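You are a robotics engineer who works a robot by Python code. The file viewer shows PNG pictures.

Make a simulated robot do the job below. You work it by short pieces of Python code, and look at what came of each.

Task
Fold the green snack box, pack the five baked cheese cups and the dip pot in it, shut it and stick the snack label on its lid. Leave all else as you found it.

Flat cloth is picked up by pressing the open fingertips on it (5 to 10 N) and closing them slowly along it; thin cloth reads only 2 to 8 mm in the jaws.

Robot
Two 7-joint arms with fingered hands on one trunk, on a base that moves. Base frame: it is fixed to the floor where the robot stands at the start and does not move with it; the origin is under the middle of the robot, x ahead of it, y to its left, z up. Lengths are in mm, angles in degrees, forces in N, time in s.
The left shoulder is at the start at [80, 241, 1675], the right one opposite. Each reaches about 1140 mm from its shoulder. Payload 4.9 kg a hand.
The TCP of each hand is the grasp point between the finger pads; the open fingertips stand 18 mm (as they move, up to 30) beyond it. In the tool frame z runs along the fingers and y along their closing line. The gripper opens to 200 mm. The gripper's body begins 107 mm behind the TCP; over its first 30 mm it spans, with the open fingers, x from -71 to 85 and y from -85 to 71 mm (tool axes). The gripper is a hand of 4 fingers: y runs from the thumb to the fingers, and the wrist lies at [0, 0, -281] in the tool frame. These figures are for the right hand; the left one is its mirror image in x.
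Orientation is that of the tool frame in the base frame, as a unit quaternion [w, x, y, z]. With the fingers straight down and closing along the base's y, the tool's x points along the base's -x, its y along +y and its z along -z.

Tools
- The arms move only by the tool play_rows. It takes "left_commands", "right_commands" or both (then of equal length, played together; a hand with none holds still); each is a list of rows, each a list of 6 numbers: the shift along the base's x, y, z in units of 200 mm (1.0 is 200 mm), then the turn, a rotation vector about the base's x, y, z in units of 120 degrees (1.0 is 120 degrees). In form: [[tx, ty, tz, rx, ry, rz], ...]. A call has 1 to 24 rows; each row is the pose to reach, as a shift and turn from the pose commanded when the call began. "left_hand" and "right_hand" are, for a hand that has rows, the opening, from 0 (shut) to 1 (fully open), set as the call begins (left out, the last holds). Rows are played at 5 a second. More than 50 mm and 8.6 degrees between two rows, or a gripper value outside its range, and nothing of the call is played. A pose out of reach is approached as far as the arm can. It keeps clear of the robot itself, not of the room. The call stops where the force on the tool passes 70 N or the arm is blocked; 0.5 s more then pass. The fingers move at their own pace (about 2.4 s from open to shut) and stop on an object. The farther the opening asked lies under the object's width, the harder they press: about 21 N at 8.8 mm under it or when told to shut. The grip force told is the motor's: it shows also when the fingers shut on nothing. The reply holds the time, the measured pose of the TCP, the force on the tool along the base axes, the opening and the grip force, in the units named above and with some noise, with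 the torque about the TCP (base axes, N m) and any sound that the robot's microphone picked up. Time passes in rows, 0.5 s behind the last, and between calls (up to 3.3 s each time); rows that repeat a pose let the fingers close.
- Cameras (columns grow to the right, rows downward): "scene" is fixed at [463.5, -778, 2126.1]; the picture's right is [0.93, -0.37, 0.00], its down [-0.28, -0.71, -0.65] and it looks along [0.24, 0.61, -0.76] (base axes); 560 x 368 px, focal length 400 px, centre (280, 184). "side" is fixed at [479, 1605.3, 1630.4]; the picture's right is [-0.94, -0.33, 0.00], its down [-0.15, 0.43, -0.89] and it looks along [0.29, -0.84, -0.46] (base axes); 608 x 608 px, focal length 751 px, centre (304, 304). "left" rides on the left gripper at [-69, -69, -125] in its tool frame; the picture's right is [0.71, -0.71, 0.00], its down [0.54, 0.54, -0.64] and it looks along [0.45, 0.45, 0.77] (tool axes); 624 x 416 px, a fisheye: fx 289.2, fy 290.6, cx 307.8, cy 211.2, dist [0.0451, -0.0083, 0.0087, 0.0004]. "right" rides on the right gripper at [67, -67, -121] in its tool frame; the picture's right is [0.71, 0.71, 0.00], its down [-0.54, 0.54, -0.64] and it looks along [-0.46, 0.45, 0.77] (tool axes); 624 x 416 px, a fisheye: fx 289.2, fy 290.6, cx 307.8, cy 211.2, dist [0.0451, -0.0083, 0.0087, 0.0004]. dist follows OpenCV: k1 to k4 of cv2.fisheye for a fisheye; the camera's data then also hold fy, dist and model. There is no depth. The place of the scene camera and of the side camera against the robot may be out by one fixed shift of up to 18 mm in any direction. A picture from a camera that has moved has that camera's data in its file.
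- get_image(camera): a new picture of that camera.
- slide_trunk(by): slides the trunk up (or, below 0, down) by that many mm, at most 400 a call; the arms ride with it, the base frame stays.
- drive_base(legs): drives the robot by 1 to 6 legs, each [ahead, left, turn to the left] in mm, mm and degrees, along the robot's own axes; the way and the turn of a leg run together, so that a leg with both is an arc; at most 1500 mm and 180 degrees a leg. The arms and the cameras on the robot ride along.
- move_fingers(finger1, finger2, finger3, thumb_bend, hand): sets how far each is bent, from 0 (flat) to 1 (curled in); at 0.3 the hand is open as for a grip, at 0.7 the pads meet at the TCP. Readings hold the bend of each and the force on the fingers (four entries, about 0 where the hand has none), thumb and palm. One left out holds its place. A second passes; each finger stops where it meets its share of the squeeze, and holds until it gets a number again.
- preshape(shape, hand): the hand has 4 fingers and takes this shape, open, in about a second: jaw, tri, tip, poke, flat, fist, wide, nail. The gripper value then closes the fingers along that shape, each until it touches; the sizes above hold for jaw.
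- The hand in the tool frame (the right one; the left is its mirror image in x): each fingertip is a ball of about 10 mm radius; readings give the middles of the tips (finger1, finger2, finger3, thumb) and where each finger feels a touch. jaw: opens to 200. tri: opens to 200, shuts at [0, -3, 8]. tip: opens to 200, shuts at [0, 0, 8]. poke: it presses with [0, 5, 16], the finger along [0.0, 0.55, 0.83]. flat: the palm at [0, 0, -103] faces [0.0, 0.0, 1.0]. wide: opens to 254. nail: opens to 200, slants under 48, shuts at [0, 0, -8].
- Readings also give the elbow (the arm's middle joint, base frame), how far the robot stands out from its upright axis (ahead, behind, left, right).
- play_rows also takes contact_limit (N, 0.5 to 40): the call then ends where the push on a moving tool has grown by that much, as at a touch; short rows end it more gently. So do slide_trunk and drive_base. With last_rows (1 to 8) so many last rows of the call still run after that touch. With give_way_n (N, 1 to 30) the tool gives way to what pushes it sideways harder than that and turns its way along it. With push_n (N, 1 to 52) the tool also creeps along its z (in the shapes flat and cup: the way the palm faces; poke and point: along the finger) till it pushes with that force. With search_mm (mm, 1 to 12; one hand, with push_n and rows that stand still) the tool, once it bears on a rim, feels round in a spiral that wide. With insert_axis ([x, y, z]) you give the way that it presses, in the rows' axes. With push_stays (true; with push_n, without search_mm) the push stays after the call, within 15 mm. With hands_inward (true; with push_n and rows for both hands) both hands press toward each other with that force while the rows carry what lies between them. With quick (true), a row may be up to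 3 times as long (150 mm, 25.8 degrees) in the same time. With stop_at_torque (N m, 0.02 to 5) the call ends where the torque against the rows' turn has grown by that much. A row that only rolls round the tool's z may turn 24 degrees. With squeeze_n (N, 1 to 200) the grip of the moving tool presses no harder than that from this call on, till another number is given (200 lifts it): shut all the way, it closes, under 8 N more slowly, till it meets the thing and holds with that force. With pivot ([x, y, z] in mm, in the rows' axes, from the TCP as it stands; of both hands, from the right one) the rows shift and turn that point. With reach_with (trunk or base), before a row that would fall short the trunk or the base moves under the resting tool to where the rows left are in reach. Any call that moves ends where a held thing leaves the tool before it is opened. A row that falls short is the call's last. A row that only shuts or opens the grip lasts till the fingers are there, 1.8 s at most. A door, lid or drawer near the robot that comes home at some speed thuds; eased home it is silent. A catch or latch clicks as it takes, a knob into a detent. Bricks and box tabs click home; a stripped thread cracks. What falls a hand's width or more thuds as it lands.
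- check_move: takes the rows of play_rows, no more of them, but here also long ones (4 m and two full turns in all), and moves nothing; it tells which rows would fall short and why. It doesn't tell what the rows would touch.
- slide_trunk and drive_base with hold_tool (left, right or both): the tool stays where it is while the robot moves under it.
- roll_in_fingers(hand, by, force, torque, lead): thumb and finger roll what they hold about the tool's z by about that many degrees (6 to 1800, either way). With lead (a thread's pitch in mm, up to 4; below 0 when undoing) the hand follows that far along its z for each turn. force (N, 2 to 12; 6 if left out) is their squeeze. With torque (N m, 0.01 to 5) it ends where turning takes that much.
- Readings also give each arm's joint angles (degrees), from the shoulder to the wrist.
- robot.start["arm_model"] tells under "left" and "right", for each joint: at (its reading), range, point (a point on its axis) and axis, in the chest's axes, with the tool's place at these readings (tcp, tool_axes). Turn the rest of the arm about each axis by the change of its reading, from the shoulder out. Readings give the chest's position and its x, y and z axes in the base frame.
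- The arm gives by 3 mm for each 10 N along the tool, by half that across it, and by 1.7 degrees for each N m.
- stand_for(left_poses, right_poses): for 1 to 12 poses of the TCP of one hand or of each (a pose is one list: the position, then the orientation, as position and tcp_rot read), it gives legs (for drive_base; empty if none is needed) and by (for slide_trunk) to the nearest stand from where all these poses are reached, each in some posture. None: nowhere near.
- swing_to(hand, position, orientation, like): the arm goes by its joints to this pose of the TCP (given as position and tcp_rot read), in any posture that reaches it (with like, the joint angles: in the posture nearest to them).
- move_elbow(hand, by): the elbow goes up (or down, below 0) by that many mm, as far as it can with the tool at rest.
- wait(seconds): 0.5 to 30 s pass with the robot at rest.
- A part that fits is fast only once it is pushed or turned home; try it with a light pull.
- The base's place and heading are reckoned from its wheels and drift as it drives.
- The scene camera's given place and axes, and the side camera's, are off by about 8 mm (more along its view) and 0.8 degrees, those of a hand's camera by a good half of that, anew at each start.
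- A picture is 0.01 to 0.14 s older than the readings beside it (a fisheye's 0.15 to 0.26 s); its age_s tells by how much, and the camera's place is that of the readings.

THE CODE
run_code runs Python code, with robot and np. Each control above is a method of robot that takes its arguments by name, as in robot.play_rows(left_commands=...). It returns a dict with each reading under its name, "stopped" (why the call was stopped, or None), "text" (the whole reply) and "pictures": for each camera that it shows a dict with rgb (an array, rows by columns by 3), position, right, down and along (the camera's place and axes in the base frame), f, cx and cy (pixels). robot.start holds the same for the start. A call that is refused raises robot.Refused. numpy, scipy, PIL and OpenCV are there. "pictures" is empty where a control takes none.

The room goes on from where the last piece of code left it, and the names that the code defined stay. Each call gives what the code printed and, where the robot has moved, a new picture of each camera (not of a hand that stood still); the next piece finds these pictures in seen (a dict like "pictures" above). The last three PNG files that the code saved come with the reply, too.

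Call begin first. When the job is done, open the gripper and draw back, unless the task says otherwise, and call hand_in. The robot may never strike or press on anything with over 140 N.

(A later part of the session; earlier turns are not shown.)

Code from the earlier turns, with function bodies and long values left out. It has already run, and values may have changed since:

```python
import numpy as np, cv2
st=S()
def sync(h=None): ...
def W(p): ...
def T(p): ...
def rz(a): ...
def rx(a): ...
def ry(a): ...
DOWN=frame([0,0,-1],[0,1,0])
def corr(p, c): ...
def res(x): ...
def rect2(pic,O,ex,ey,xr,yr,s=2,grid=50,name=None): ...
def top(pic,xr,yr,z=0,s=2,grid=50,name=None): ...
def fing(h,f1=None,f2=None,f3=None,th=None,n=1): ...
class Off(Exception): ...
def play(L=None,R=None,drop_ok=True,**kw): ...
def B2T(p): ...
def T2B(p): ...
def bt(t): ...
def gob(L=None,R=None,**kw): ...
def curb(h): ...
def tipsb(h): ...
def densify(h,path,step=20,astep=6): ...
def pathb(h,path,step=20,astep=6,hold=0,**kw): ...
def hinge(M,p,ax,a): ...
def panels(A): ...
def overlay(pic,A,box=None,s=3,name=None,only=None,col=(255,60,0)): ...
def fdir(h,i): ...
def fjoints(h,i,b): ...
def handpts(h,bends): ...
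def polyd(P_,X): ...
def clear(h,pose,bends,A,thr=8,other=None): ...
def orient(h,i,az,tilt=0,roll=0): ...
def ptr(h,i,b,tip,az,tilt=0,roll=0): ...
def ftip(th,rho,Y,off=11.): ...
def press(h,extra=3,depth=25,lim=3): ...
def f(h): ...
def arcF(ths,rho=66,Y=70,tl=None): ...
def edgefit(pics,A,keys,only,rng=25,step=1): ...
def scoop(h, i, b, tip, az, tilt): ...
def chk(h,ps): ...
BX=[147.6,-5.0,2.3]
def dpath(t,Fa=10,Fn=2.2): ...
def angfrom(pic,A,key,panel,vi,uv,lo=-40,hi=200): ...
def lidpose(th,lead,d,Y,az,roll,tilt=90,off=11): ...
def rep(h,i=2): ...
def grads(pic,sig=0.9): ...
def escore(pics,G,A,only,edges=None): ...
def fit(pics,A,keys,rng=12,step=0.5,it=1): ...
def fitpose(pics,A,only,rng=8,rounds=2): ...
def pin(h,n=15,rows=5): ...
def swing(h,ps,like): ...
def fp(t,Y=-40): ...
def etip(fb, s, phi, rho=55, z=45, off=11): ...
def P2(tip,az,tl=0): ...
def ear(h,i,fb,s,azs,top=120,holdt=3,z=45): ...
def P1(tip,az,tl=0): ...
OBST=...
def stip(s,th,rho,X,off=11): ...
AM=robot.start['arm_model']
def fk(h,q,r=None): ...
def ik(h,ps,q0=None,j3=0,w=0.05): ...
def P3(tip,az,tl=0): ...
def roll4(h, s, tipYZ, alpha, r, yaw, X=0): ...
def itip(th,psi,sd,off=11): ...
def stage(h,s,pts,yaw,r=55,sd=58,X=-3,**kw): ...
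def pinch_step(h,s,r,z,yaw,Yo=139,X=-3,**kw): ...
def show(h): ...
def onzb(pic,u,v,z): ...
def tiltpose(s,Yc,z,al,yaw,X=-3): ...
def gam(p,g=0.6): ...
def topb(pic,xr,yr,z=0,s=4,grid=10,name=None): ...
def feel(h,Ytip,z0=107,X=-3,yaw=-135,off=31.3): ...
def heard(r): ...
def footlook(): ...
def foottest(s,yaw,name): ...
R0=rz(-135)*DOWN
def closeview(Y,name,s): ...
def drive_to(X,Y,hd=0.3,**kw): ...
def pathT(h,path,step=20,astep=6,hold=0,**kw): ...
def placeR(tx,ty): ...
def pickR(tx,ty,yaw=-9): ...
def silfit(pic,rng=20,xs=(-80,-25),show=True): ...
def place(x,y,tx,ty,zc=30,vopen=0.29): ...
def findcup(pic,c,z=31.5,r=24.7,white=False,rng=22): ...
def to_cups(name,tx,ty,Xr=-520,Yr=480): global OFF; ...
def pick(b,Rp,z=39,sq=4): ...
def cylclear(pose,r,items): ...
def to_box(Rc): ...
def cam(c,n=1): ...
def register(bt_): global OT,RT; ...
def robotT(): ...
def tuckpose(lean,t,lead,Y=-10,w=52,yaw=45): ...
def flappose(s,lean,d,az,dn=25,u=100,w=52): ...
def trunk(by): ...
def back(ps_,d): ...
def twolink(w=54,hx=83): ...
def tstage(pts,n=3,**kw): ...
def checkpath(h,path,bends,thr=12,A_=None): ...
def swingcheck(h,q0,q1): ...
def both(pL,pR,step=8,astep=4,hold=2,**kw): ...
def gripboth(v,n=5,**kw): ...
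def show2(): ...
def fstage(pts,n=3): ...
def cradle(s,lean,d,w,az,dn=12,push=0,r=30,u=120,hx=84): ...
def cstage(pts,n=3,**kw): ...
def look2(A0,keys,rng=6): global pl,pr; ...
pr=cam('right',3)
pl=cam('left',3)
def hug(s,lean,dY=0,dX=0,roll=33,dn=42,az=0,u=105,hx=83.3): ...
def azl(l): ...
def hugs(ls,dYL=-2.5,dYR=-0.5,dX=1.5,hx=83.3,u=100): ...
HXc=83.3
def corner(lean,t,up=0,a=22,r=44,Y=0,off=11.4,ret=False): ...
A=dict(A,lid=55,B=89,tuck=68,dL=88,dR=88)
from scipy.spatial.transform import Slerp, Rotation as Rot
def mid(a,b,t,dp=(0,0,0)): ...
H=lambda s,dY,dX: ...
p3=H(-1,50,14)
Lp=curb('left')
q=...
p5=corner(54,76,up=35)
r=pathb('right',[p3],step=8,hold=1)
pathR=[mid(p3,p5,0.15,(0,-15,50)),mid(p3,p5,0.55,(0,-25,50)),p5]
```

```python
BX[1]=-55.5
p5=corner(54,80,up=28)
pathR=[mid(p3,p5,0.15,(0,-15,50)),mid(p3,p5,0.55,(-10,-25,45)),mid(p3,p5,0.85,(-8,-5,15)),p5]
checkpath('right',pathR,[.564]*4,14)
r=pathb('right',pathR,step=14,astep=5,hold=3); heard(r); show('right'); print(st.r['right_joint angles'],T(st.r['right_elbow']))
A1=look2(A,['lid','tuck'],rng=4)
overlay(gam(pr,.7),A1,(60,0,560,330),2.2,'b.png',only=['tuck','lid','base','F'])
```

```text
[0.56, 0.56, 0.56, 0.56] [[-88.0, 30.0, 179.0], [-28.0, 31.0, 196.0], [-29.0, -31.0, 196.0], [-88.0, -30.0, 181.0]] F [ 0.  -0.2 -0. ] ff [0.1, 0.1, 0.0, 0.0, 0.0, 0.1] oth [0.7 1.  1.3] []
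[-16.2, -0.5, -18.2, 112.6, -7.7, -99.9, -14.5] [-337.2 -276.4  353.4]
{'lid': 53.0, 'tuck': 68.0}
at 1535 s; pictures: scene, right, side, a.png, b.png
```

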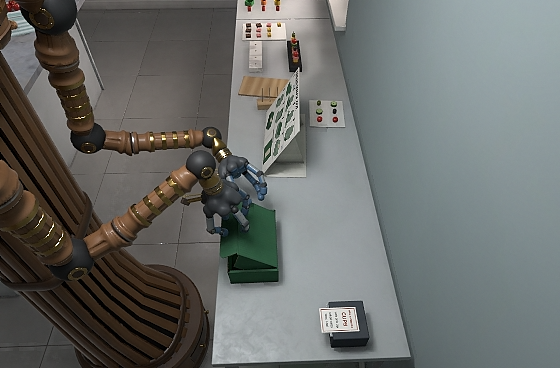

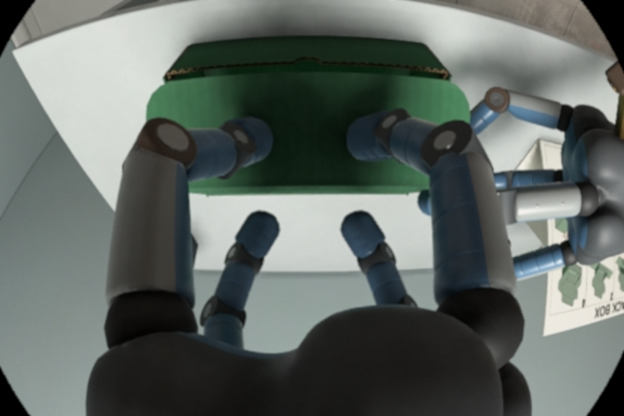

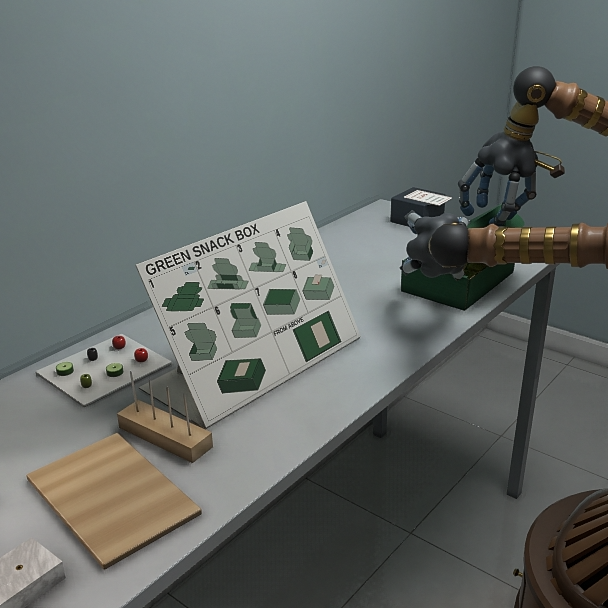

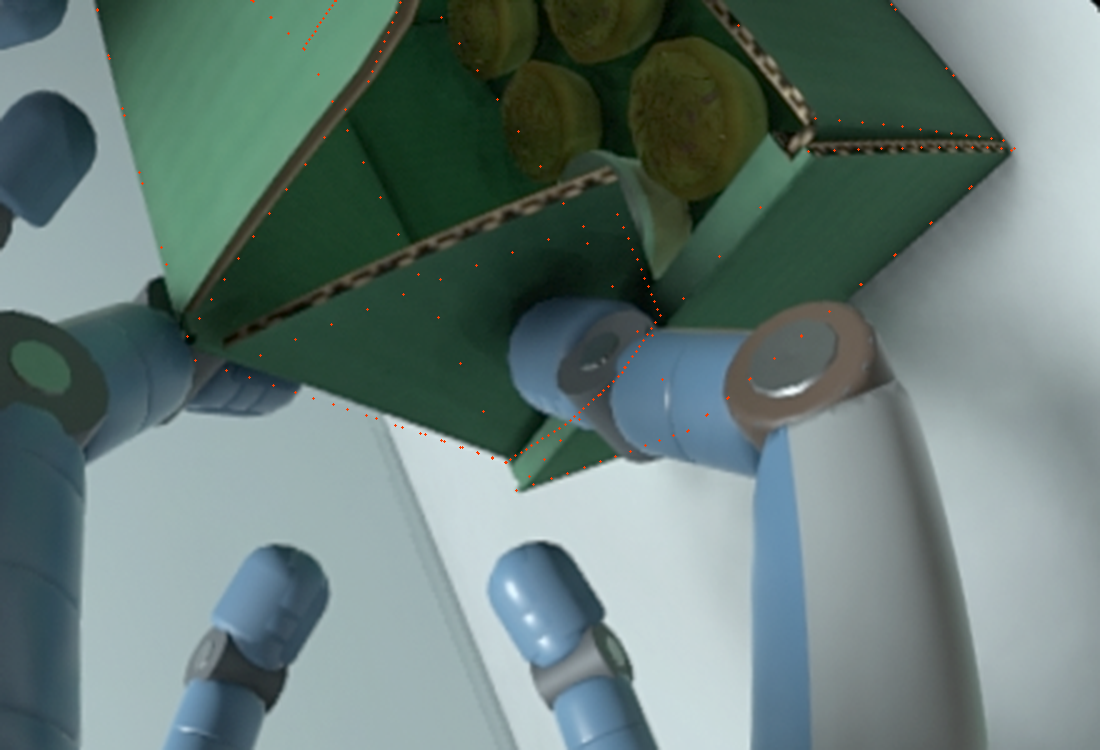

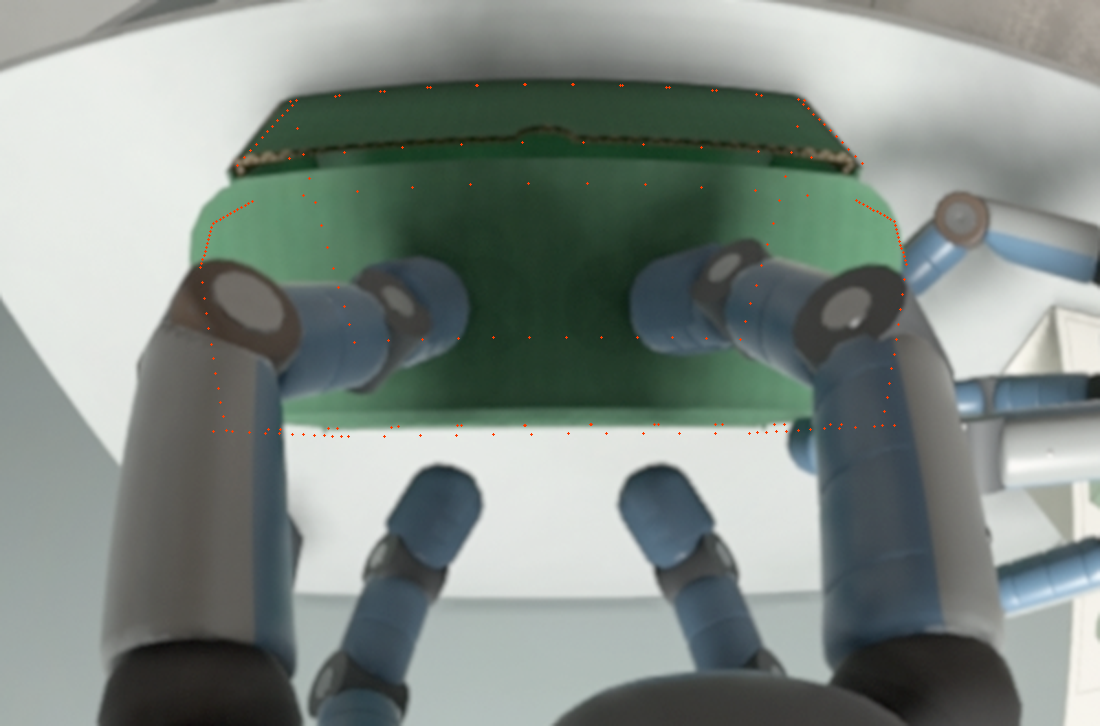

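```python
BXs=list(BX)
fitpose([pr],dict(A),['base','F'],rng=4,rounds=2)
G_=[grads(pr)]; best=[]
for l in np.arange(50,61,.5):
    for t in np.arange(60,76,.5):
        best.append((escore([pr],G_,dict(A,lid=l,tuck=t),['tuck']),l,t))
best.sort(reverse=True); print(best[:5])
A2=dict(A,lid=best[0][1],tuck=best[0][2]); A2=fit([pr],A2,['F'],rng=5)
overlay(gam(pr,.7),A2,(60,0,560,330),2.2,'b.png',only=['tuck','lid','base','F'])
overlay(gam(pl,.7),A2,(144,0,584,300),2.5,'a.png',only=['tuck','lid','base','sL','F','dL'])
```

```text
BX [121.1 -57.8   0.7]
[(np.float64(0.46725833230096664), np.float64(54.5), np.float64(65.0)), (np.float64(0.4672489011906639), np.float64(54.5), np.float64(64.5)), (np.float64(0.46566095497729487), np.float64(54.5), np.float64(64.0)), (np.float64(0.4651242609792846), np.float64(54.5), np.float64(65.5)), (np.float64(0.46512316664627074), np.float64(54.5), np.float64(63.5))]
{'F': 86.0}
at 1535 s; pictures: b.png, a.png
```

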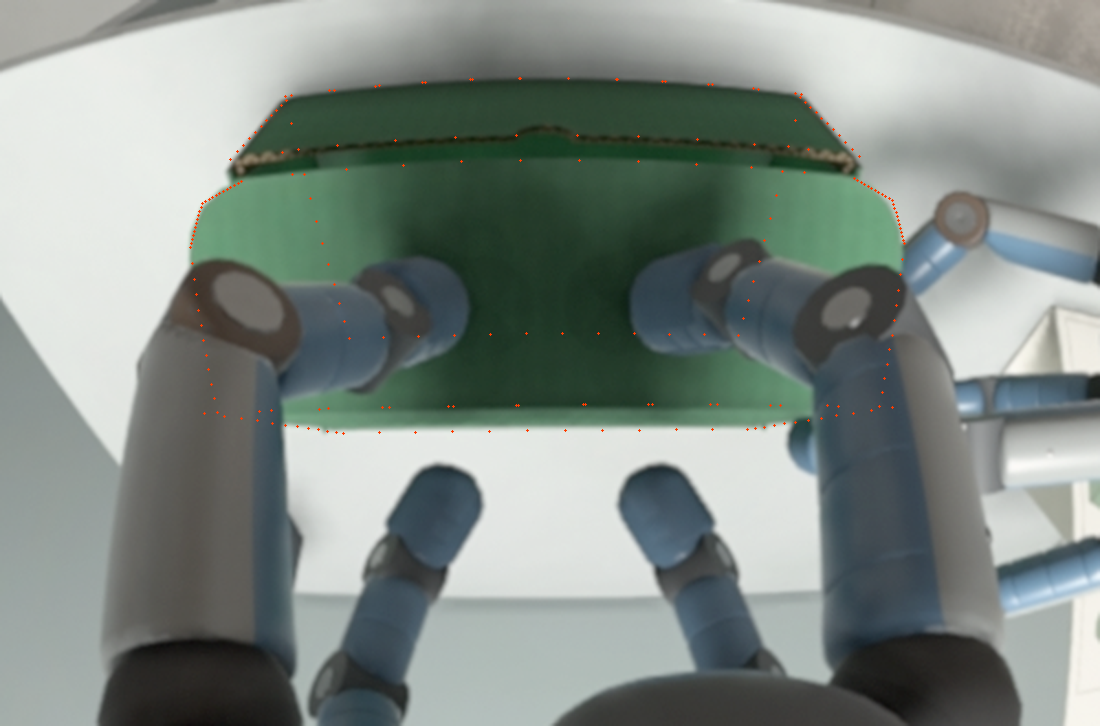

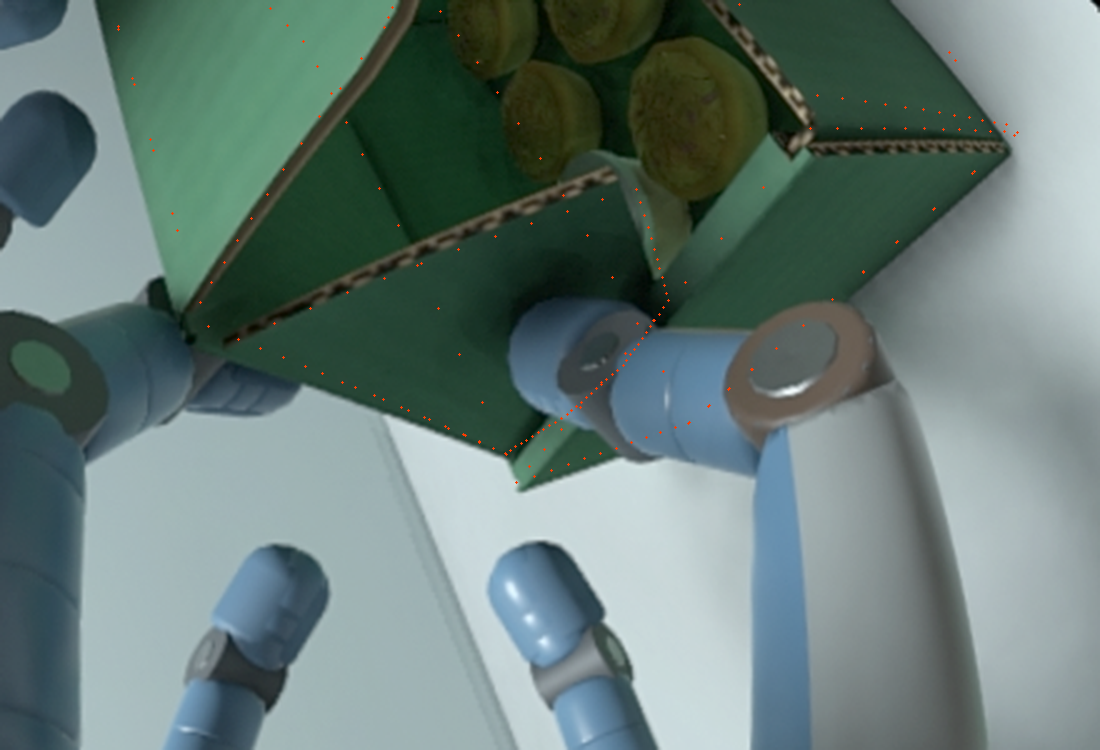

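```python
BX[:]=[122.5,-56.7,0.67]
r=pathb('right',[corner(54,74,up=12),corner(54,71,up=5)],step=4,astep=3,hold=2); heard(r); show('right'); print(st.r['left_finger forces'])
for up in (2,0,-2,-4):
    r=pathb('right',[corner(54,71,up=up)],step=1.5,hold=2); heard(r); show('right'); print(up,st.r['left_finger forces'])
    ff=st.r['right_finger forces']
    if ff[1]+ff[2]>0.7: break
print(st.r['right_joint angles'])
```

```text
[0.56, 0.56, 0.56, 0.56] [[-84.0, 30.0, 166.0], [-21.0, 30.0, 173.0], [-22.0, -31.0, 174.0], [-82.0, -31.0, 165.0]] F [-0.5 -0.1  0.9] ff [0.8, 0.0, 0.0, 0.0, 0.0, 0.0] oth [0.3 1.  0.4] []
[0.6, 0.0, 0.1, 0.0, 0.8, 0.1]
[0.56, 0.56, 0.56, 0.56] [[-83.0, 30.0, 165.0], [-21.0, 30.0, 172.0], [-21.0, -31.0, 173.0], [-82.0, -31.0, 164.0]] F [-0.4  0.2  1.6] ff [1.6, 0.3, 0.1, 0.0, 0.0, 0.0] oth [-0.   0.8  0. ] []
2 [0.0, 0.1, 0.0, 0.1, 1.1, 0.0]
[0.56, 0.56, 0.56, 0.56] [[-82.0, 31.0, 161.0], [-20.0, 30.0, 169.0], [-19.0, -31.0, 170.0], [-81.0, -31.0, 161.0]] F [-1.2 -0.2  2.6] ff [1.9, 0.6, 0.8, 0.0, 0.0, 0.0] oth [-0.3  1.7 -0.2] []
0 [0.1, 0.0, 0.0, 0.0, 1.2, 0.1]
[-15.4, 2.8, -17.3, 106.6, -3.2, -102.5, -15.0]
at 1539 s; pictures: scene, right, side
```

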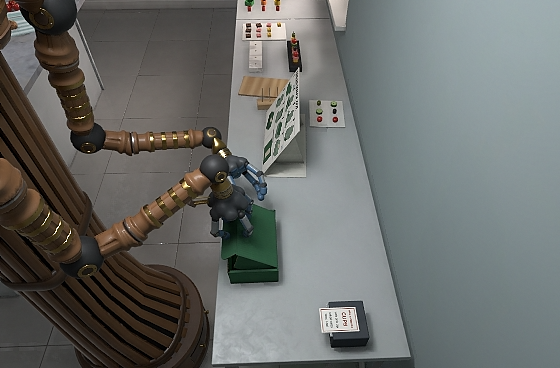

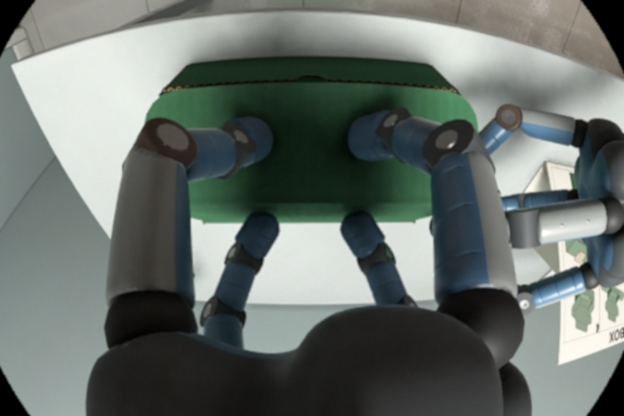

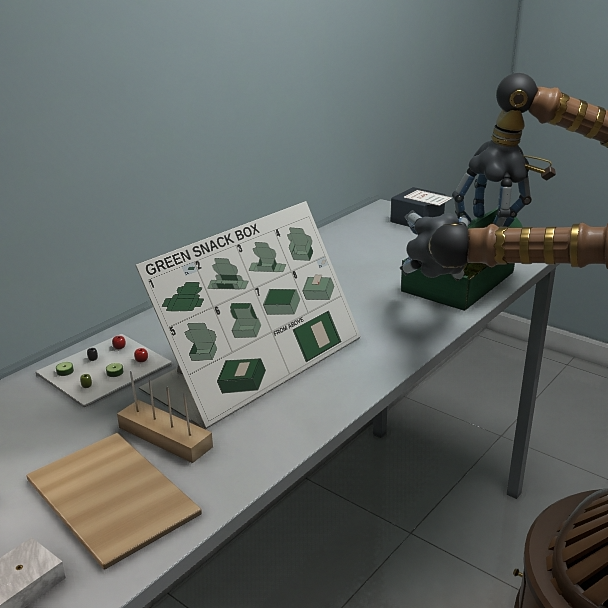

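```python
A=dict(A,lid=55,tuck=71)
p0=curb('left')
q1=(p0[0]+[2,10,3],p0[1]); q2=(p0[0]+[8,42,10],p0[1])
r=pathb('left',[q1],step=2.5,hold=1); heard(r); show('left'); print(st.r['right_finger forces'])
r=pathb('left',[q2],step=8,hold=1); heard(r); show('left'); print(st.r['right_finger forces'])
def stop(gap,z=64,r=80): return np.array([83.6+10.8+gap+r*.7071,0,z+8]),R0
q5=stop(25,130)
pathL=[mid(q2,q5,0.15,(20,25,45)),mid(q2,q5,0.5,(50,55,70)),mid(q2,q5,0.85,(20,25,35)),q5]
checkpath('left',pathL,[.564]*4,25)
Rp=curb('right'); q=st.r['left_joint angles']
for ps_ in densify('left',pathL+[stop(0)],45,18):
    q,e,el=ik('left',ps_,q0=q,w=0.1); print(np.round(ps_[0]),q,round(e,1),np.round(el),clear('left',ps_,[.5]*4,None,40,other=('right',Rp,[.564]*4)))
print(clear('left',stop(0),[.42]*4,A,10))
print(OBST)
```

```text
[0.56, 0.56, 0.56, 0.57] [[-10.0, 116.0, 166.0], [41.0, 151.0, 171.0], [32.0, 173.0, 115.0], [-18.0, 138.0, 109.0]] F [-0.8 -0.3  0.8] ff [0.0, 0.0, 0.0, 0.0, 0.1, 0.0] oth [-1.7 -0.3  1.9] []
[2.0, 0.1, 0.9, 0.1, 0.1, 0.0]
[0.56, 0.56, 0.56, 0.57] [[-4.0, 147.0, 173.0], [48.0, 182.0, 178.0], [38.0, 204.0, 122.0], [-12.0, 169.0, 116.0]] F [-0.2  0.1 -1.3] ff [0.1, 0.0, 0.0, 0.0, 0.0, 0.0] oth [-0.7  0.3  1.9] []
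[1.6, 0.3, 0.4, 0.0, 0.0, 0.0]
[ 37. 179. 171.] [ 16.8  -6.8   4.2  95.6  62.2 -75.5 -45.7] 0.0 [-375.  185.  351.] 
[ 59. 178. 192.] [ 15.1  -3.4   3.8  98.1  55.6 -78.8 -40.3] 0.0 [-349.  191.  351.] 
[ 88. 167. 199.] [ 11.5   1.7   2.9  97.7  46.6 -82.1 -35.7] 0.0 [-309.  197.  354.] 
[117. 156. 206.] [  7.9   7.5   2.1  95.7  38.1 -86.1 -32.5] 0.0 [-264.  198.  362.] 
[145. 145. 214.] [  4.3  13.7   1.4  91.9  30.3 -90.3 -30.7] 0.0 [-217.  194.  375.] 
[154. 114. 201.] [ -0.8  17.3   0.4  87.7  22.6 -91.8 -28.8] 0.0 [-190.  180.  385.] 
[163.  83. 188.] [ -5.8  21.6  -0.6  81.7  15.3 -93.2 -27.4] 0.0 [-161.  160.  399.] 
[172.  52. 175.] [-10.6  26.7  -1.4  73.3   8.7 -93.9 -26.2] 0.0 [-130.  136.  419.] 
[174.  26. 156.] [-14.2  30.3  -1.9  65.5   4.8 -92.6 -25. ] 0.0 [-111.  115.  435.] cam-other:40
[176.   0. 138.] [-17.8  34.9  -2.2  55.4   1.2 -90.4 -23.7] 0.0 [-89.  90. 457.] 
[163.   0. 105.] [-18.1  33.5  -2.2  53.2   1.1 -86.8 -23.4] 0.0 [-97.  91. 450.] 
[151.   0.  72.] [-18.5  32.5  -2.2  50.3   1.1 -82.9 -23. ] 0.0 [-104.   91.  445.] cam-other:31
f1.2-B:-6 f4.2-B:-6 f1.2-lid:-6 f4.2-lid:-6
{'table': ([-4, -450, -35], [598, 2000, 0]), 'disp': ([328, -415, 0], [478, -288, 72]), 'board': ([148, 292, 0], [350, 720, 50]), 'board2': ([178, 298, 50], [350, 720, 110]), 'board3': ([210, 295, 110], [350, 720, 180]), 'board4': ([250, 292, 180], [350, 720, 270])}
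at 1542 s; pictures: scene, left, side
```

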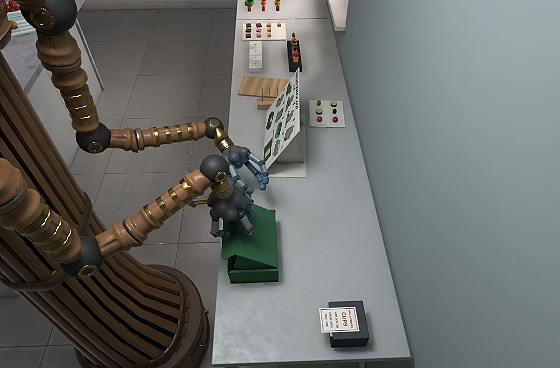

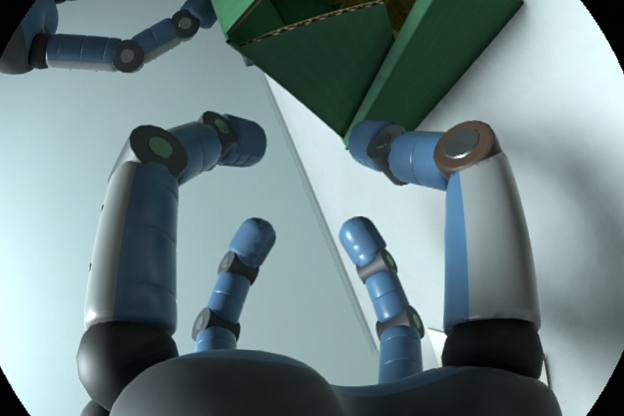

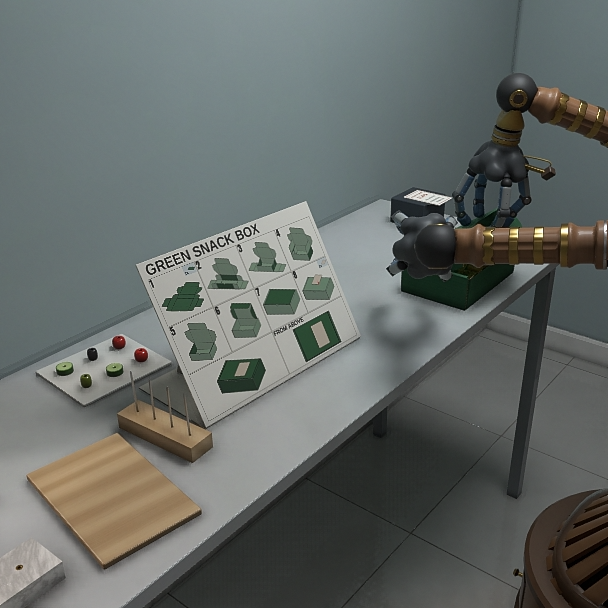

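```python
def stop2(gap,al=35,pitch=0,bt_=0.36,z=62,Y=0,yaw=-90):
    R=ry(-pitch)*rx(-al)*rz(yaw)*DOWN
    tip=fjoints('left',3,bt_)[-1]
    return np.array([83.4+11+gap,Y,z])-R.apply(tip),R
def segd(a,b,P_):
    t=np.clip((P_-a)@(b-a)/((b-a)@(b-a)),0,1); return np.linalg.norm(P_-(a+t[:,None]*(b-a)),axis=1)
P2_,R2_,N2_=handpts('right',[.564]*4); X2=Rp[0]+Rp[1].apply(P2_)
for b_ in(0.3,0.36,0.42,0.56): print(b_,np.round(fjoints('left',3,b_)).tolist())
for al in (30,40):
  for pitch in (0,8):
    for b_ in (0.3,0.36):
        ps_=stop2(0,al,pitch,b_); q,e,el=ik('left',ps_,q0=st.r['left_joint angles'],w=0.1)
        wr=ps_[0]+ps_[1].apply([0,0,-281])
        print(al,pitch,b_,np.round(ps_[0]),q,round(e,1),'fore',round((segd(T2B(el),wr,X2)-R2_-45).min()),clear('left',ps_,[.56,.56,.56,b_],A,14,other=('right',Rp,[.564]*4)))
```

```text
0.3 [[0.0, -57.0, -107.0], [0.0, -93.0, -56.0], [0.0, -106.0, -17.0], [0.0, -110.0, 8.0]]
0.36 [[0.0, -57.0, -107.0], [0.0, -92.0, -55.0], [0.0, -99.0, -16.0], [0.0, -95.0, 8.0]]
0.42 [[0.0, -57.0, -107.0], [0.0, -91.0, -54.0], [0.0, -91.0, -14.0], [0.0, -80.0, 8.0]]
0.56 [[0.0, -57.0, -107.0], [0.0, -78.0, -48.0], [0.0, -64.0, -9.0], [0.0, -45.0, 8.0]]
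30 0 0.3 [204.   4.  69.] [ -7.2  39.2   1.3  32.7  30.8 -70.3  -2.2] 0.0 fore 98 f4.2-B:0 f4.2-lid:3
30 0 0.36 [189.   4.  69.] [ -7.4  35.1   0.9  40.   30.5 -72.9  -0.2] 0.0 fore 96 f4.1-B:-4 f4.1-lid:-4
30 8 0.3 [202.   4.  84.] [ -7.4  29.8   0.3  50.9  30.  -70.6  -0.9] 0.0 fore 87 f4.2-B:0 f4.2-lid:1
30 8 0.36 [188.   4.  82.] [ -7.5  27.2   0.1  54.8  29.8 -71.6   0. ] 0.0 fore 81 f4.1-B:-7 f4.1-lid:-7
40 0 0.3 [204.   5.  68.] [ -4.   43.7   2.8  19.6  41.8 -67.  -14.6] 0.0 fore 123 f4.2-B:0 f4.2-lid:3
40 0 0.36 [189.   5.  68.] [ -4.3  37.2   2.1  31.9  41.1 -71.2 -10.3] 0.0 fore 117 f4.1-B:-5 f4.1-lid:-5
40 8 0.3 [202.   5.  83.] [ -4.4  31.4   1.5  44.1  41.4 -69.7 -11.1] 0.0 fore 108 f4.2-B:0 f4.2-lid:1
40 8 0.36 [188.   5.  81.] [ -4.4  28.5   1.2  48.6  41.2 -70.8  -9.8] 0.0 fore 103 f4.1-B:-8 f4.1-lid:-8
at 1542 s; pictures: none, as the robot has not moved
```

```python
SP=lambda gap,z=63: stop2(gap,32,7,0.3,z=z)
q5=SP(15,115)
pathL=[mid(q2,q5,0.15,(20,20,40)),mid(q2,q5,0.5,(40,45,55)),mid(q2,q5,0.85,(10,20,25)),q5]
checkpath('left',pathL,[.564]*4,25)
q=st.r['left_joint angles']
for ps_ in densify('left',pathL+[SP(0)],60,25):
    q,e,el=ik('left',ps_,q0=q,w=0.1); wr=ps_[0]+ps_[1].apply([0,0,-281]); print(np.round(ps_[0]),q,round(e,1),round((segd(T2B(el),wr,X2)-R2_-45).min()))
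r=pathb('left',pathL,step=18,astep=6,hold=2); heard(r); show('left'); print(st.r['left_joint angles'],T(st.r['left_elbow']))
fing('left',th=0.3); sync('left')
r=pathb('left',[SP(15)],step=10,hold=2); heard(r); show('left'); show('right')
pl=cam('left',3); overlay(gam(pl,.8),A,(60,0,560,330),2.2,'a.png',only=['lid','base','B'])
```

```text
[ 40. 177. 168.] [ 16.8  -6.9   4.2  94.   64.7 -74.  -44.2] 0.0 260
[ 65. 174. 187.] [ 15.3  -3.8   3.8  95.3  60.3 -75.4 -37. ] 0.0 249
[111. 156. 192.] [ 11.3   3.1   2.9  92.3  51.9 -76.9 -26. ] 0.0 221
[156. 137. 197.] [  7.7  11.    2.2  86.6  44.9 -79.8 -17. ] 0.0 199
[177.  94. 180.] [  2.6  16.3   1.3  80.   38.9 -79.9  -9.1] 0.0 164
[197.  51. 162.] [ -2.1  23.    0.7  70.2  34.2 -80.   -2.6] 0.0 133
[218.   4. 135.] [ -6.6  31.4   0.5  54.8  31.3 -76.7   1. ] 0.0 105
[203.   4.  83.] [ -6.8  30.8   0.6  48.3  32.3 -70.7  -2.7] 0.0 93
[0.56, 0.56, 0.56, 0.57] [[214.0, -36.0, 153.0], [261.0, 1.0, 134.0], [220.0, 37.0, 107.0], [174.0, 0.0, 123.0]] F [ 0.3 -0.5 -0.4] ff [0.0, 0.0, 0.0, 0.0, 0.1, 0.1] oth [0.1 0.6 1.5] []
[-9.7, 29.8, 6.8, 57.8, 28.8, -78.7, -0.4] [-107.6  138.8  432.8]
[0.56, 0.56, 0.56, 0.31] [[215.0, -37.0, 101.0], [262.0, -0.0, 82.0], [221.0, 36.0, 54.0], [103.0, 0.0, 64.0]] F [-0.3 -0.3 -0.4] ff [0.1, 0.0, 0.0, 0.0, 0.1, 0.0] oth [-0.9 -0.3  1.1] []
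[0.57, 0.56, 0.56, 0.56] [[-80.0, 29.0, 159.0], [-20.0, 30.0, 168.0], [-19.0, -32.0, 169.0], [-81.0, -32.0, 160.0]] F [-0.9 -0.3  1.1] ff [1.0, 0.0, 0.0, 0.0, 0.0, 0.1] oth [-0.3 -0.3 -0.4] []
at 1550 s; pictures: scene, left, side, a.png
```

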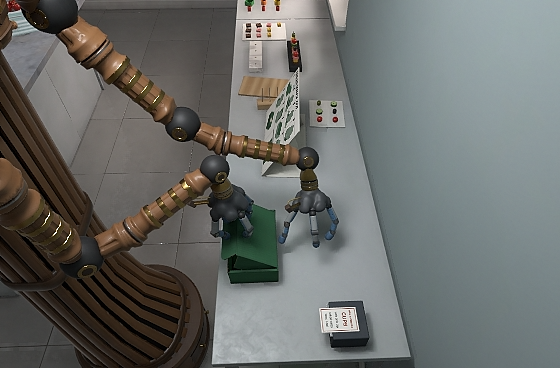

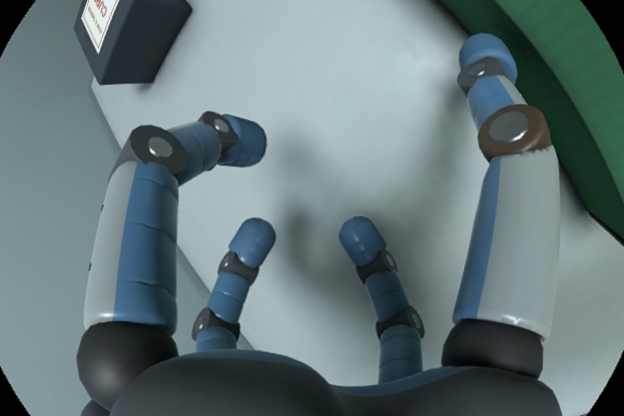

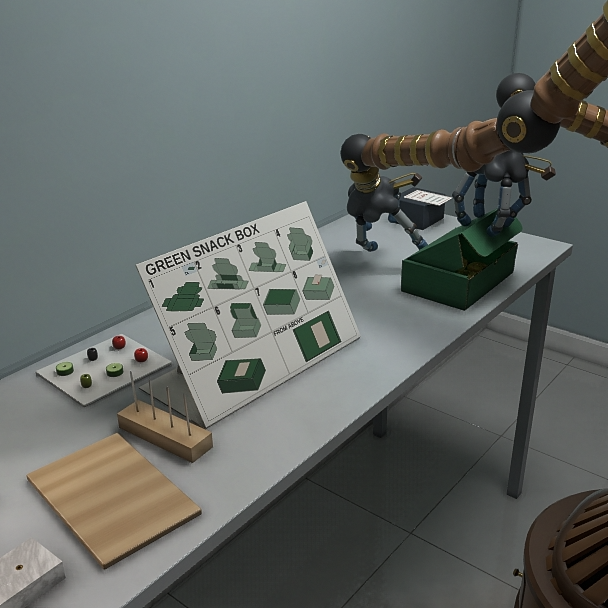

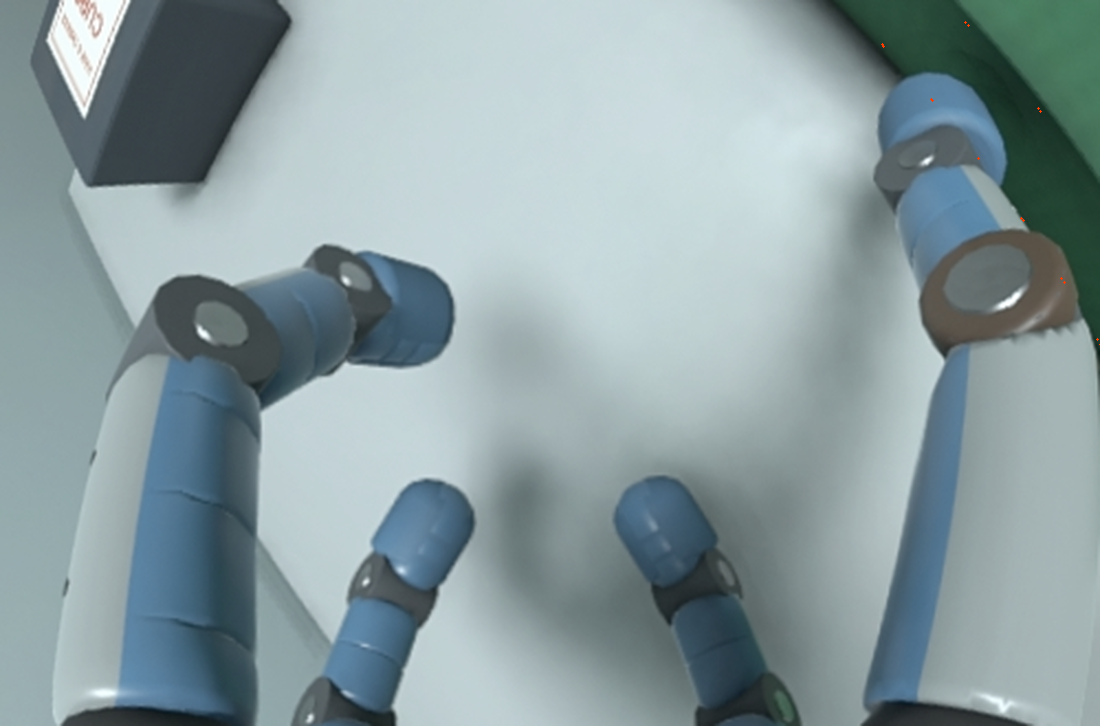

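```python
for gap in (9,7,5,3,1,-1):
    r=pathb('left',[SP(gap)],step=2,hold=2); heard(r)
    print(gap,np.round(tipsb('left')[3],1),st.r['left_finger forces'],f('left'),st.r['right_finger forces'])
    if st.r['left_finger forces'][4]>0.35: break
A1=look2(A,['lid','tuck'],rng=4)
overlay(gam(pr,.7),A1,(60,0,560,330),2.2,'b.png',only=['tuck','lid','base','F'])
```

```text
9 [96.7  1.3 63.7] [0.0, 0.1, 0.1, 0.0, 0.0, 0.0] [ 0.3 -0.1  0. ] [0.9, 0.1, 0.0, 0.1, 0.0, 0.1]
7 [96.1  0.3 64.1] [0.1, 0.1, 0.0, 0.0, 0.0, 0.0] [ 0.1 -0.2  0.2] [0.9, 0.0, 0.2, 0.1, 0.0, 0.0]
5 [93.4  1.2 64.2] [0.0, 0.1, 0.0, 0.0, 0.0, 0.0] [-0.1  0.   0. ] [1.9, 0.0, 0.0, 0.1, 0.0, 0.0]
3 [90.4  2.6 63.8] [0.0, 0.1, 0.0, 0.1, 2.2, 0.1] [ 3.1 -0.   0. ] [1.9, 0.0, 0.1, 0.0, 0.0, 0.0]
{'lid': 56.5, 'tuck': 68.0}
at 1555 s; pictures: scene, left, side, a.png, b.png
```

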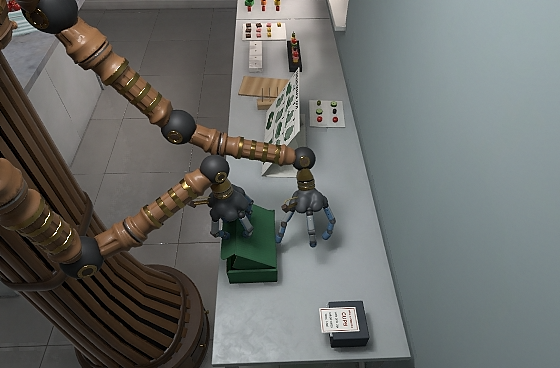

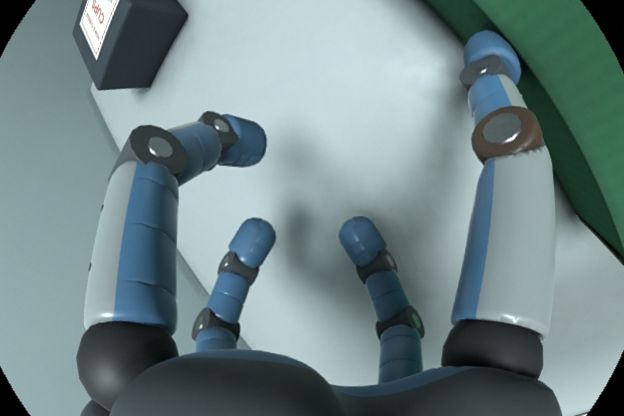

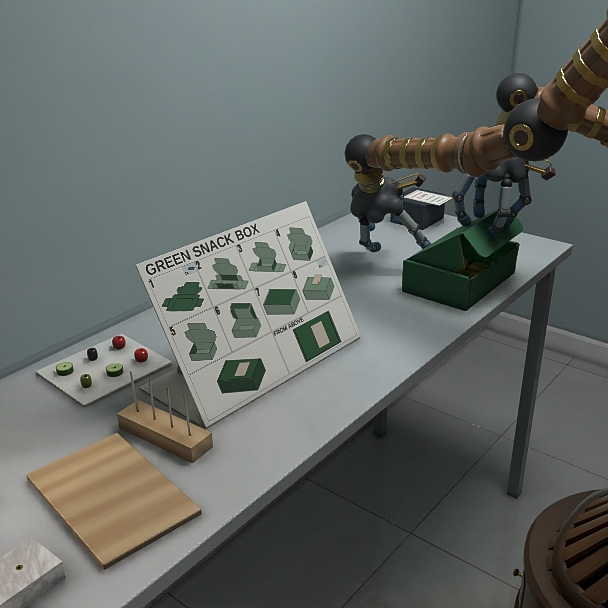

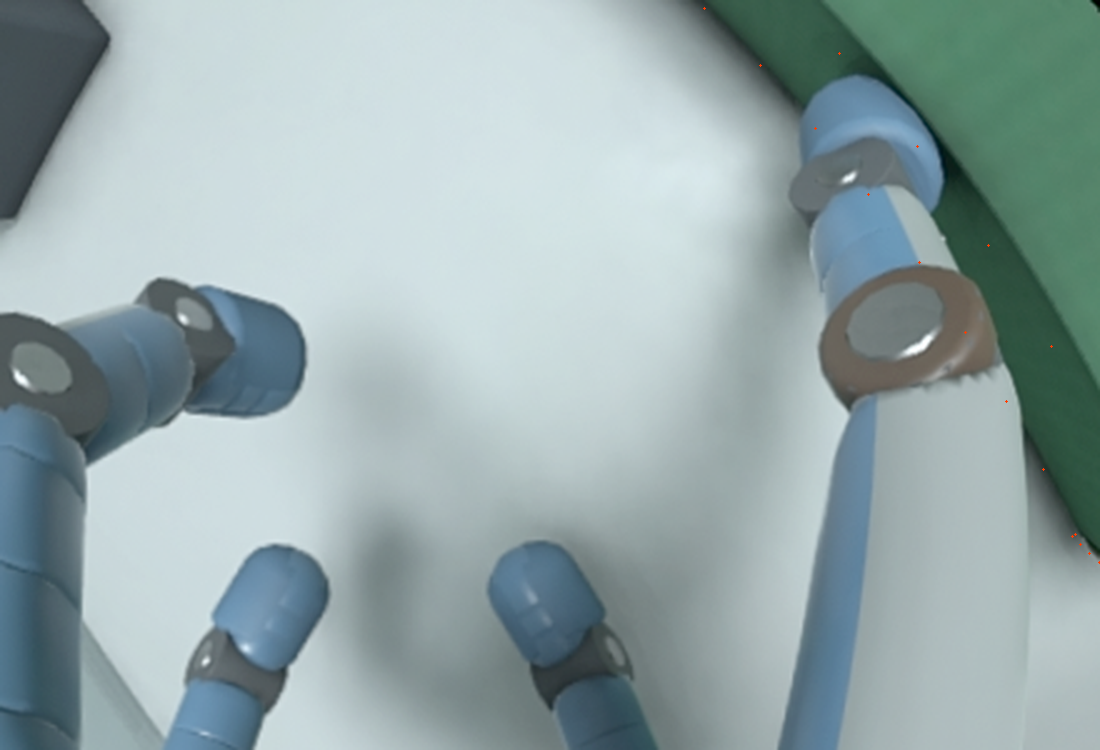

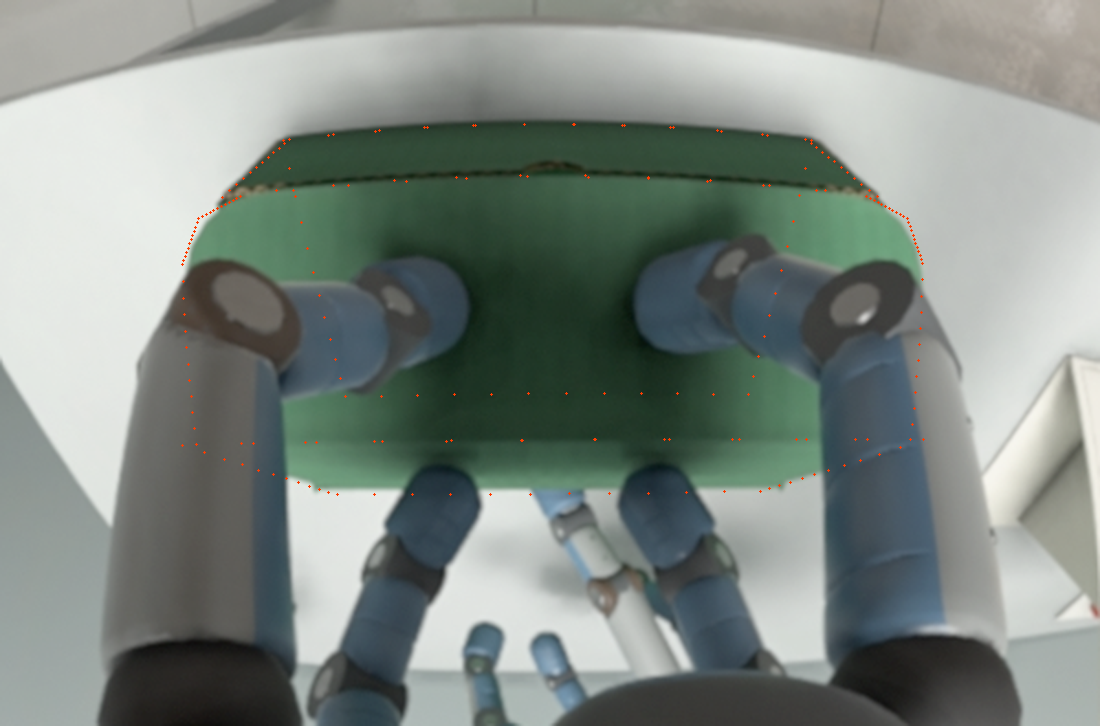

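```python
BX[0]=120.8
def lookR(A0,keys=('lid','tuck'),rl=3,rt=6):
    global pr
    pr=cam('right',3); G_=[grads(pr)]
    best=max((escore([pr],G_,dict(A0,lid=l,tuck=t),['tuck']),l,t) for l in np.arange(A0['lid']-rl,A0['lid']+rl+.1,.5) for t in np.arange(A0['tuck']-rt,A0['tuck']+rt+.1,1))
    A2=dict(A0,lid=best[1],tuck=best[2]); print('fit',np.round(best,2),'tip',panels(A2)['tuck'][3].round(1))
    overlay(gam(pr,.6),A2,(100,20,520,300),2.6,'b.png',only=['tuck','base','F']); return A2
for l,t in((55,78),(55.5,85),(56,92)):
    r=pathb('right',[corner(l,t)],step=2,astep=1.5,hold=2); heard(r); show('right'); print('   L',st.r['left_finger forces'],np.round(tipsb('left')[3],1))
    if r['stopped'] or np.abs(f('right')).max()>10: break
A2=lookR(dict(A,lid=57,tuck=t))
```

```text
[0.57, 0.56, 0.56, 0.56] [[-82.0, 31.0, 152.0], [-22.0, 32.0, 166.0], [-22.0, -30.0, 166.0], [-82.0, -30.0, 152.0]] F [-1.9  0.2  1.9] ff [2.5, 0.0, 0.0, 0.0, 0.0, 0.0] oth [-0.1  0.   0.1] []
   L [0.0, 0.0, 0.0, 0.0, 0.1, 0.0] [95.1  0.1 62.8]
[0.56, 0.56, 0.56, 0.56] [[-83.0, 29.0, 147.0], [-24.0, 29.0, 167.0], [-23.0, -32.0, 167.0], [-82.0, -32.0, 147.0]] F [-1.6  0.2  1.5] ff [2.5, 0.1, 0.0, 0.1, 0.1, 0.0] oth [ 0.1  0.1 -0.2] []
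   L [0.0, 0.0, 0.1, 0.0, 0.1, 0.1] [94.9 -0.2 63.1]
[0.56, 0.56, 0.56, 0.56] [[-83.0, 30.0, 139.0], [-26.0, 30.0, 166.0], [-25.0, -31.0, 166.0], [-82.0, -32.0, 139.0]] F [-2.9  1.1  1.6] ff [2.4, 0.0, 0.0, 0.1, 0.9, 0.0] oth [ 3.4 -0.4 -0.4] []
   L [0.0, 0.0, 0.0, 0.0, 0.8, 0.1] [92.4  0.2 62.4]
fit [ 0.5 60.  86. ] tip [-93.4 -90.  101.2]
at 1559 s; pictures: scene, right, side, b.png
```

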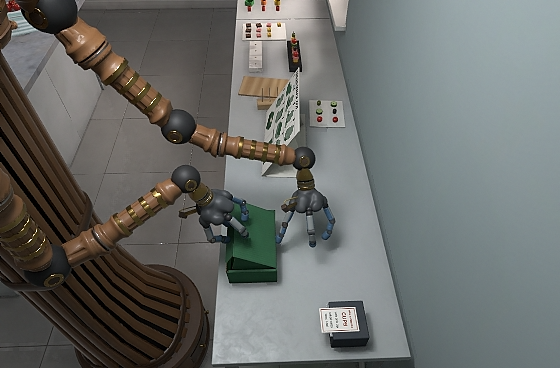

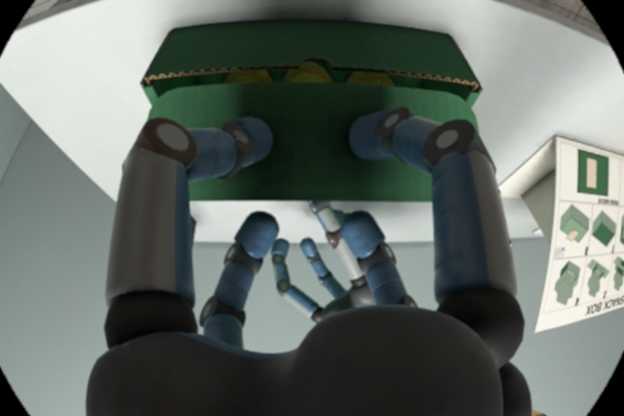

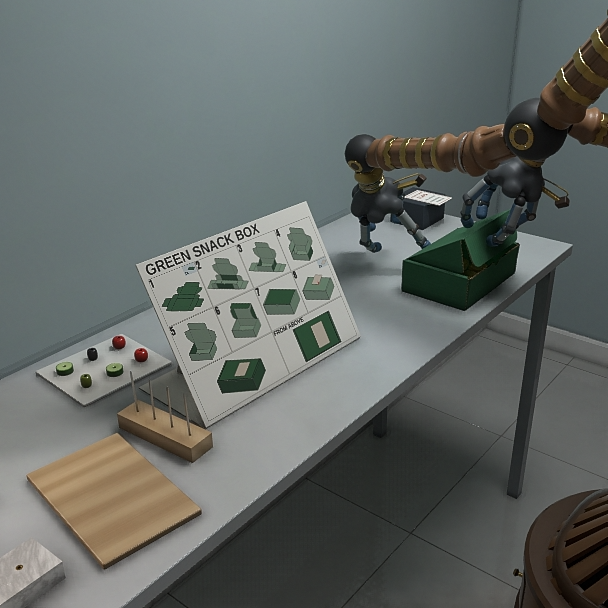

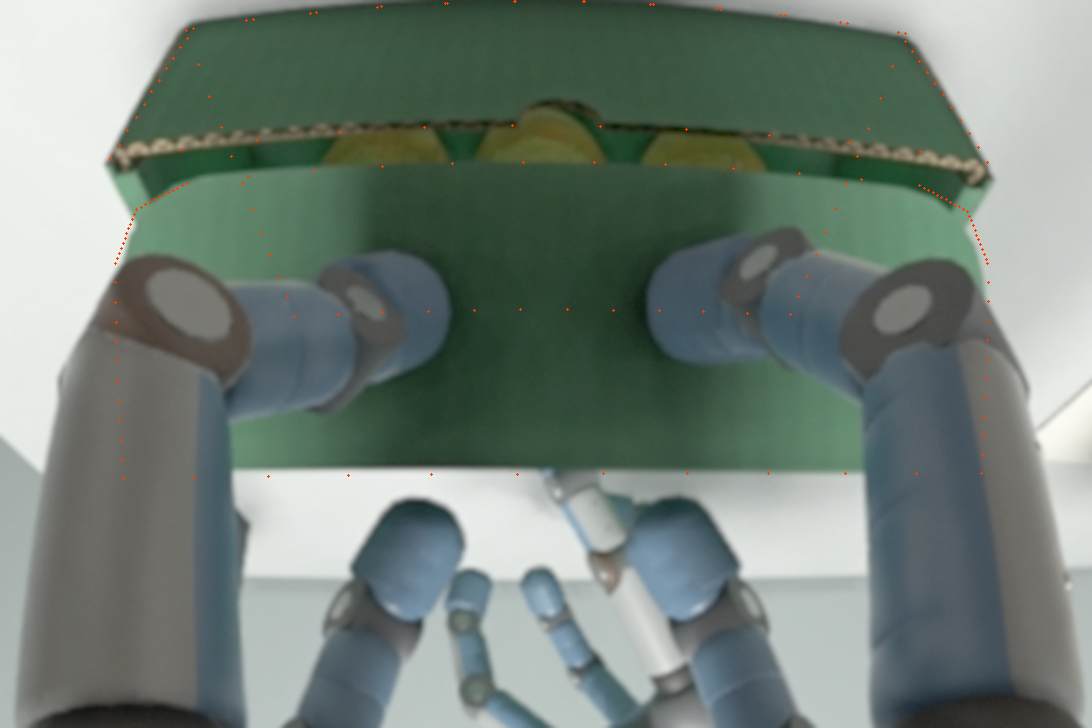

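```python
def corner2(lean,t,w=35,gap=5,r=44,Y=0,off=11.4,ret=False):
    L=np.radians(lean); e=np.array([-np.sin(L),0,np.cos(L)]); n=np.array([np.cos(L),0,np.sin(L)])
    C=np.array([HXc,Y,78.8])+158*e
    tt=np.radians(t); d=np.cos(tt)*e-np.sin(tt)*n; m=np.sin(tt)*e+np.cos(tt)*n
    S=r*2**.5; P2=C+off*m+w*d; hn=off+gap-(P2-C)@n; P1=P2+hn*n-np.sqrt(S*S-hn*hn)*e
    v=(P2-P1)/S; th=np.degrees(np.arctan2(-v[2],-v[0])); R=ry(-th)*rz(-45)*DOWN
    if ret: return dict(P1=P1.round(1),P2=P2.round(1),th=round(th,1),tip=(C+72*d).round(1))
    return (P1+P2)/2-R.apply([0,0,8]),R
print(curb('right')[0],corner2(59,84.5,gap=7)[0])
for l,t in((59,84.5),(59,93),(59,102),(64,102),(70,100),(73,99)): print(l,t,corner2(l,t,gap=6,ret=True))
for l,t in((59,93),(59,102)):
    r=pathb('right',[corner2(l,t,gap=6)],step=1.5,astep=1.5,hold=2); heard(r); show('right'); print('   L',st.r['left_finger forces'],np.round(tipsb('left')[3],1))
    if r['stopped'] or np.abs(f('right')).max()>10: break
A2=lookR(dict(A,lid=60,tuck=t),rl=4,rt=8)
```

```text
[-54.6  -0.  158.3] [-57.6   0.  159.6]
59 84.5 {'P1': array([-25.4,   0. , 164.4]), 'P2': array([-82.1,   0. , 138.8]), 'th': np.float64(24.3), 'tip': array([-95. ,   0. , 102.3])}
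59 93 {'P1': array([-23.3,   0. , 163.2]), 'P2': array([-78.6,   0. , 134.6]), 'th': np.float64(27.3), 'tip': array([-85.9,   0. ,  96.6])}
59 102 {'P1': array([-20. ,   0. , 161.2]), 'P2': array([-74.3,   0. , 130.8]), 'th': np.float64(29.2), 'tip': array([-75.6,   0. ,  92.1])}
64 102 {'P1': array([-26.8,   0. , 151.8]), 'P2': array([-78.2,   0. , 116.9]), 'th': np.float64(34.2), 'tip': array([-76.1,   0. ,  78.2])}
70 100 {'P1': array([-34.8,   0. , 140.3]), 'P2': array([-82.5,   0. , 100.4]), 'th': np.float64(39.9), 'tip': array([-77.7,   0. ,  61.9])}
73 99 {'P1': array([-38.3,   0. , 134.2]), 'P2': array([-84. ,   0. ,  91.9]), 'th': np.float64(42.7), 'tip': array([-77.8,   0. ,  53.7])}
[0.57, 0.56, 0.56, 0.56] [[-77.0, 30.0, 136.0], [-23.0, 31.0, 163.0], [-22.0, -30.0, 164.0], [-78.0, -30.0, 135.0]] F [-2.4  0.3  1.9] ff [2.7, 0.1, 0.0, 0.0, 0.0, 0.0] oth [ 0.6 -0.2 -0.1] []
   L [0.1, 0.0, 0.0, 0.0, 1.2, 0.0] [98.5  0.4 61.4]
[0.56, 0.56, 0.56, 0.56] [[-77.0, 31.0, 132.0], [-22.0, 30.0, 162.0], [-21.0, -31.0, 163.0], [-76.0, -31.0, 133.0]] F [-2.7 -0.1  1.4] ff [2.3, 0.0, 0.1, 0.1, 1.5, 0.0] oth [ 3.  -0.7 -0.9] []
   L [0.0, 0.0, 0.0, 0.0, 4.7, 0.0] [93.8  0.3 63.5]
fit [ 0.5 61.  96. ] tip [-82.8 -90.   92. ]
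at 1562 s; pictures: scene, right, side, b.png
```

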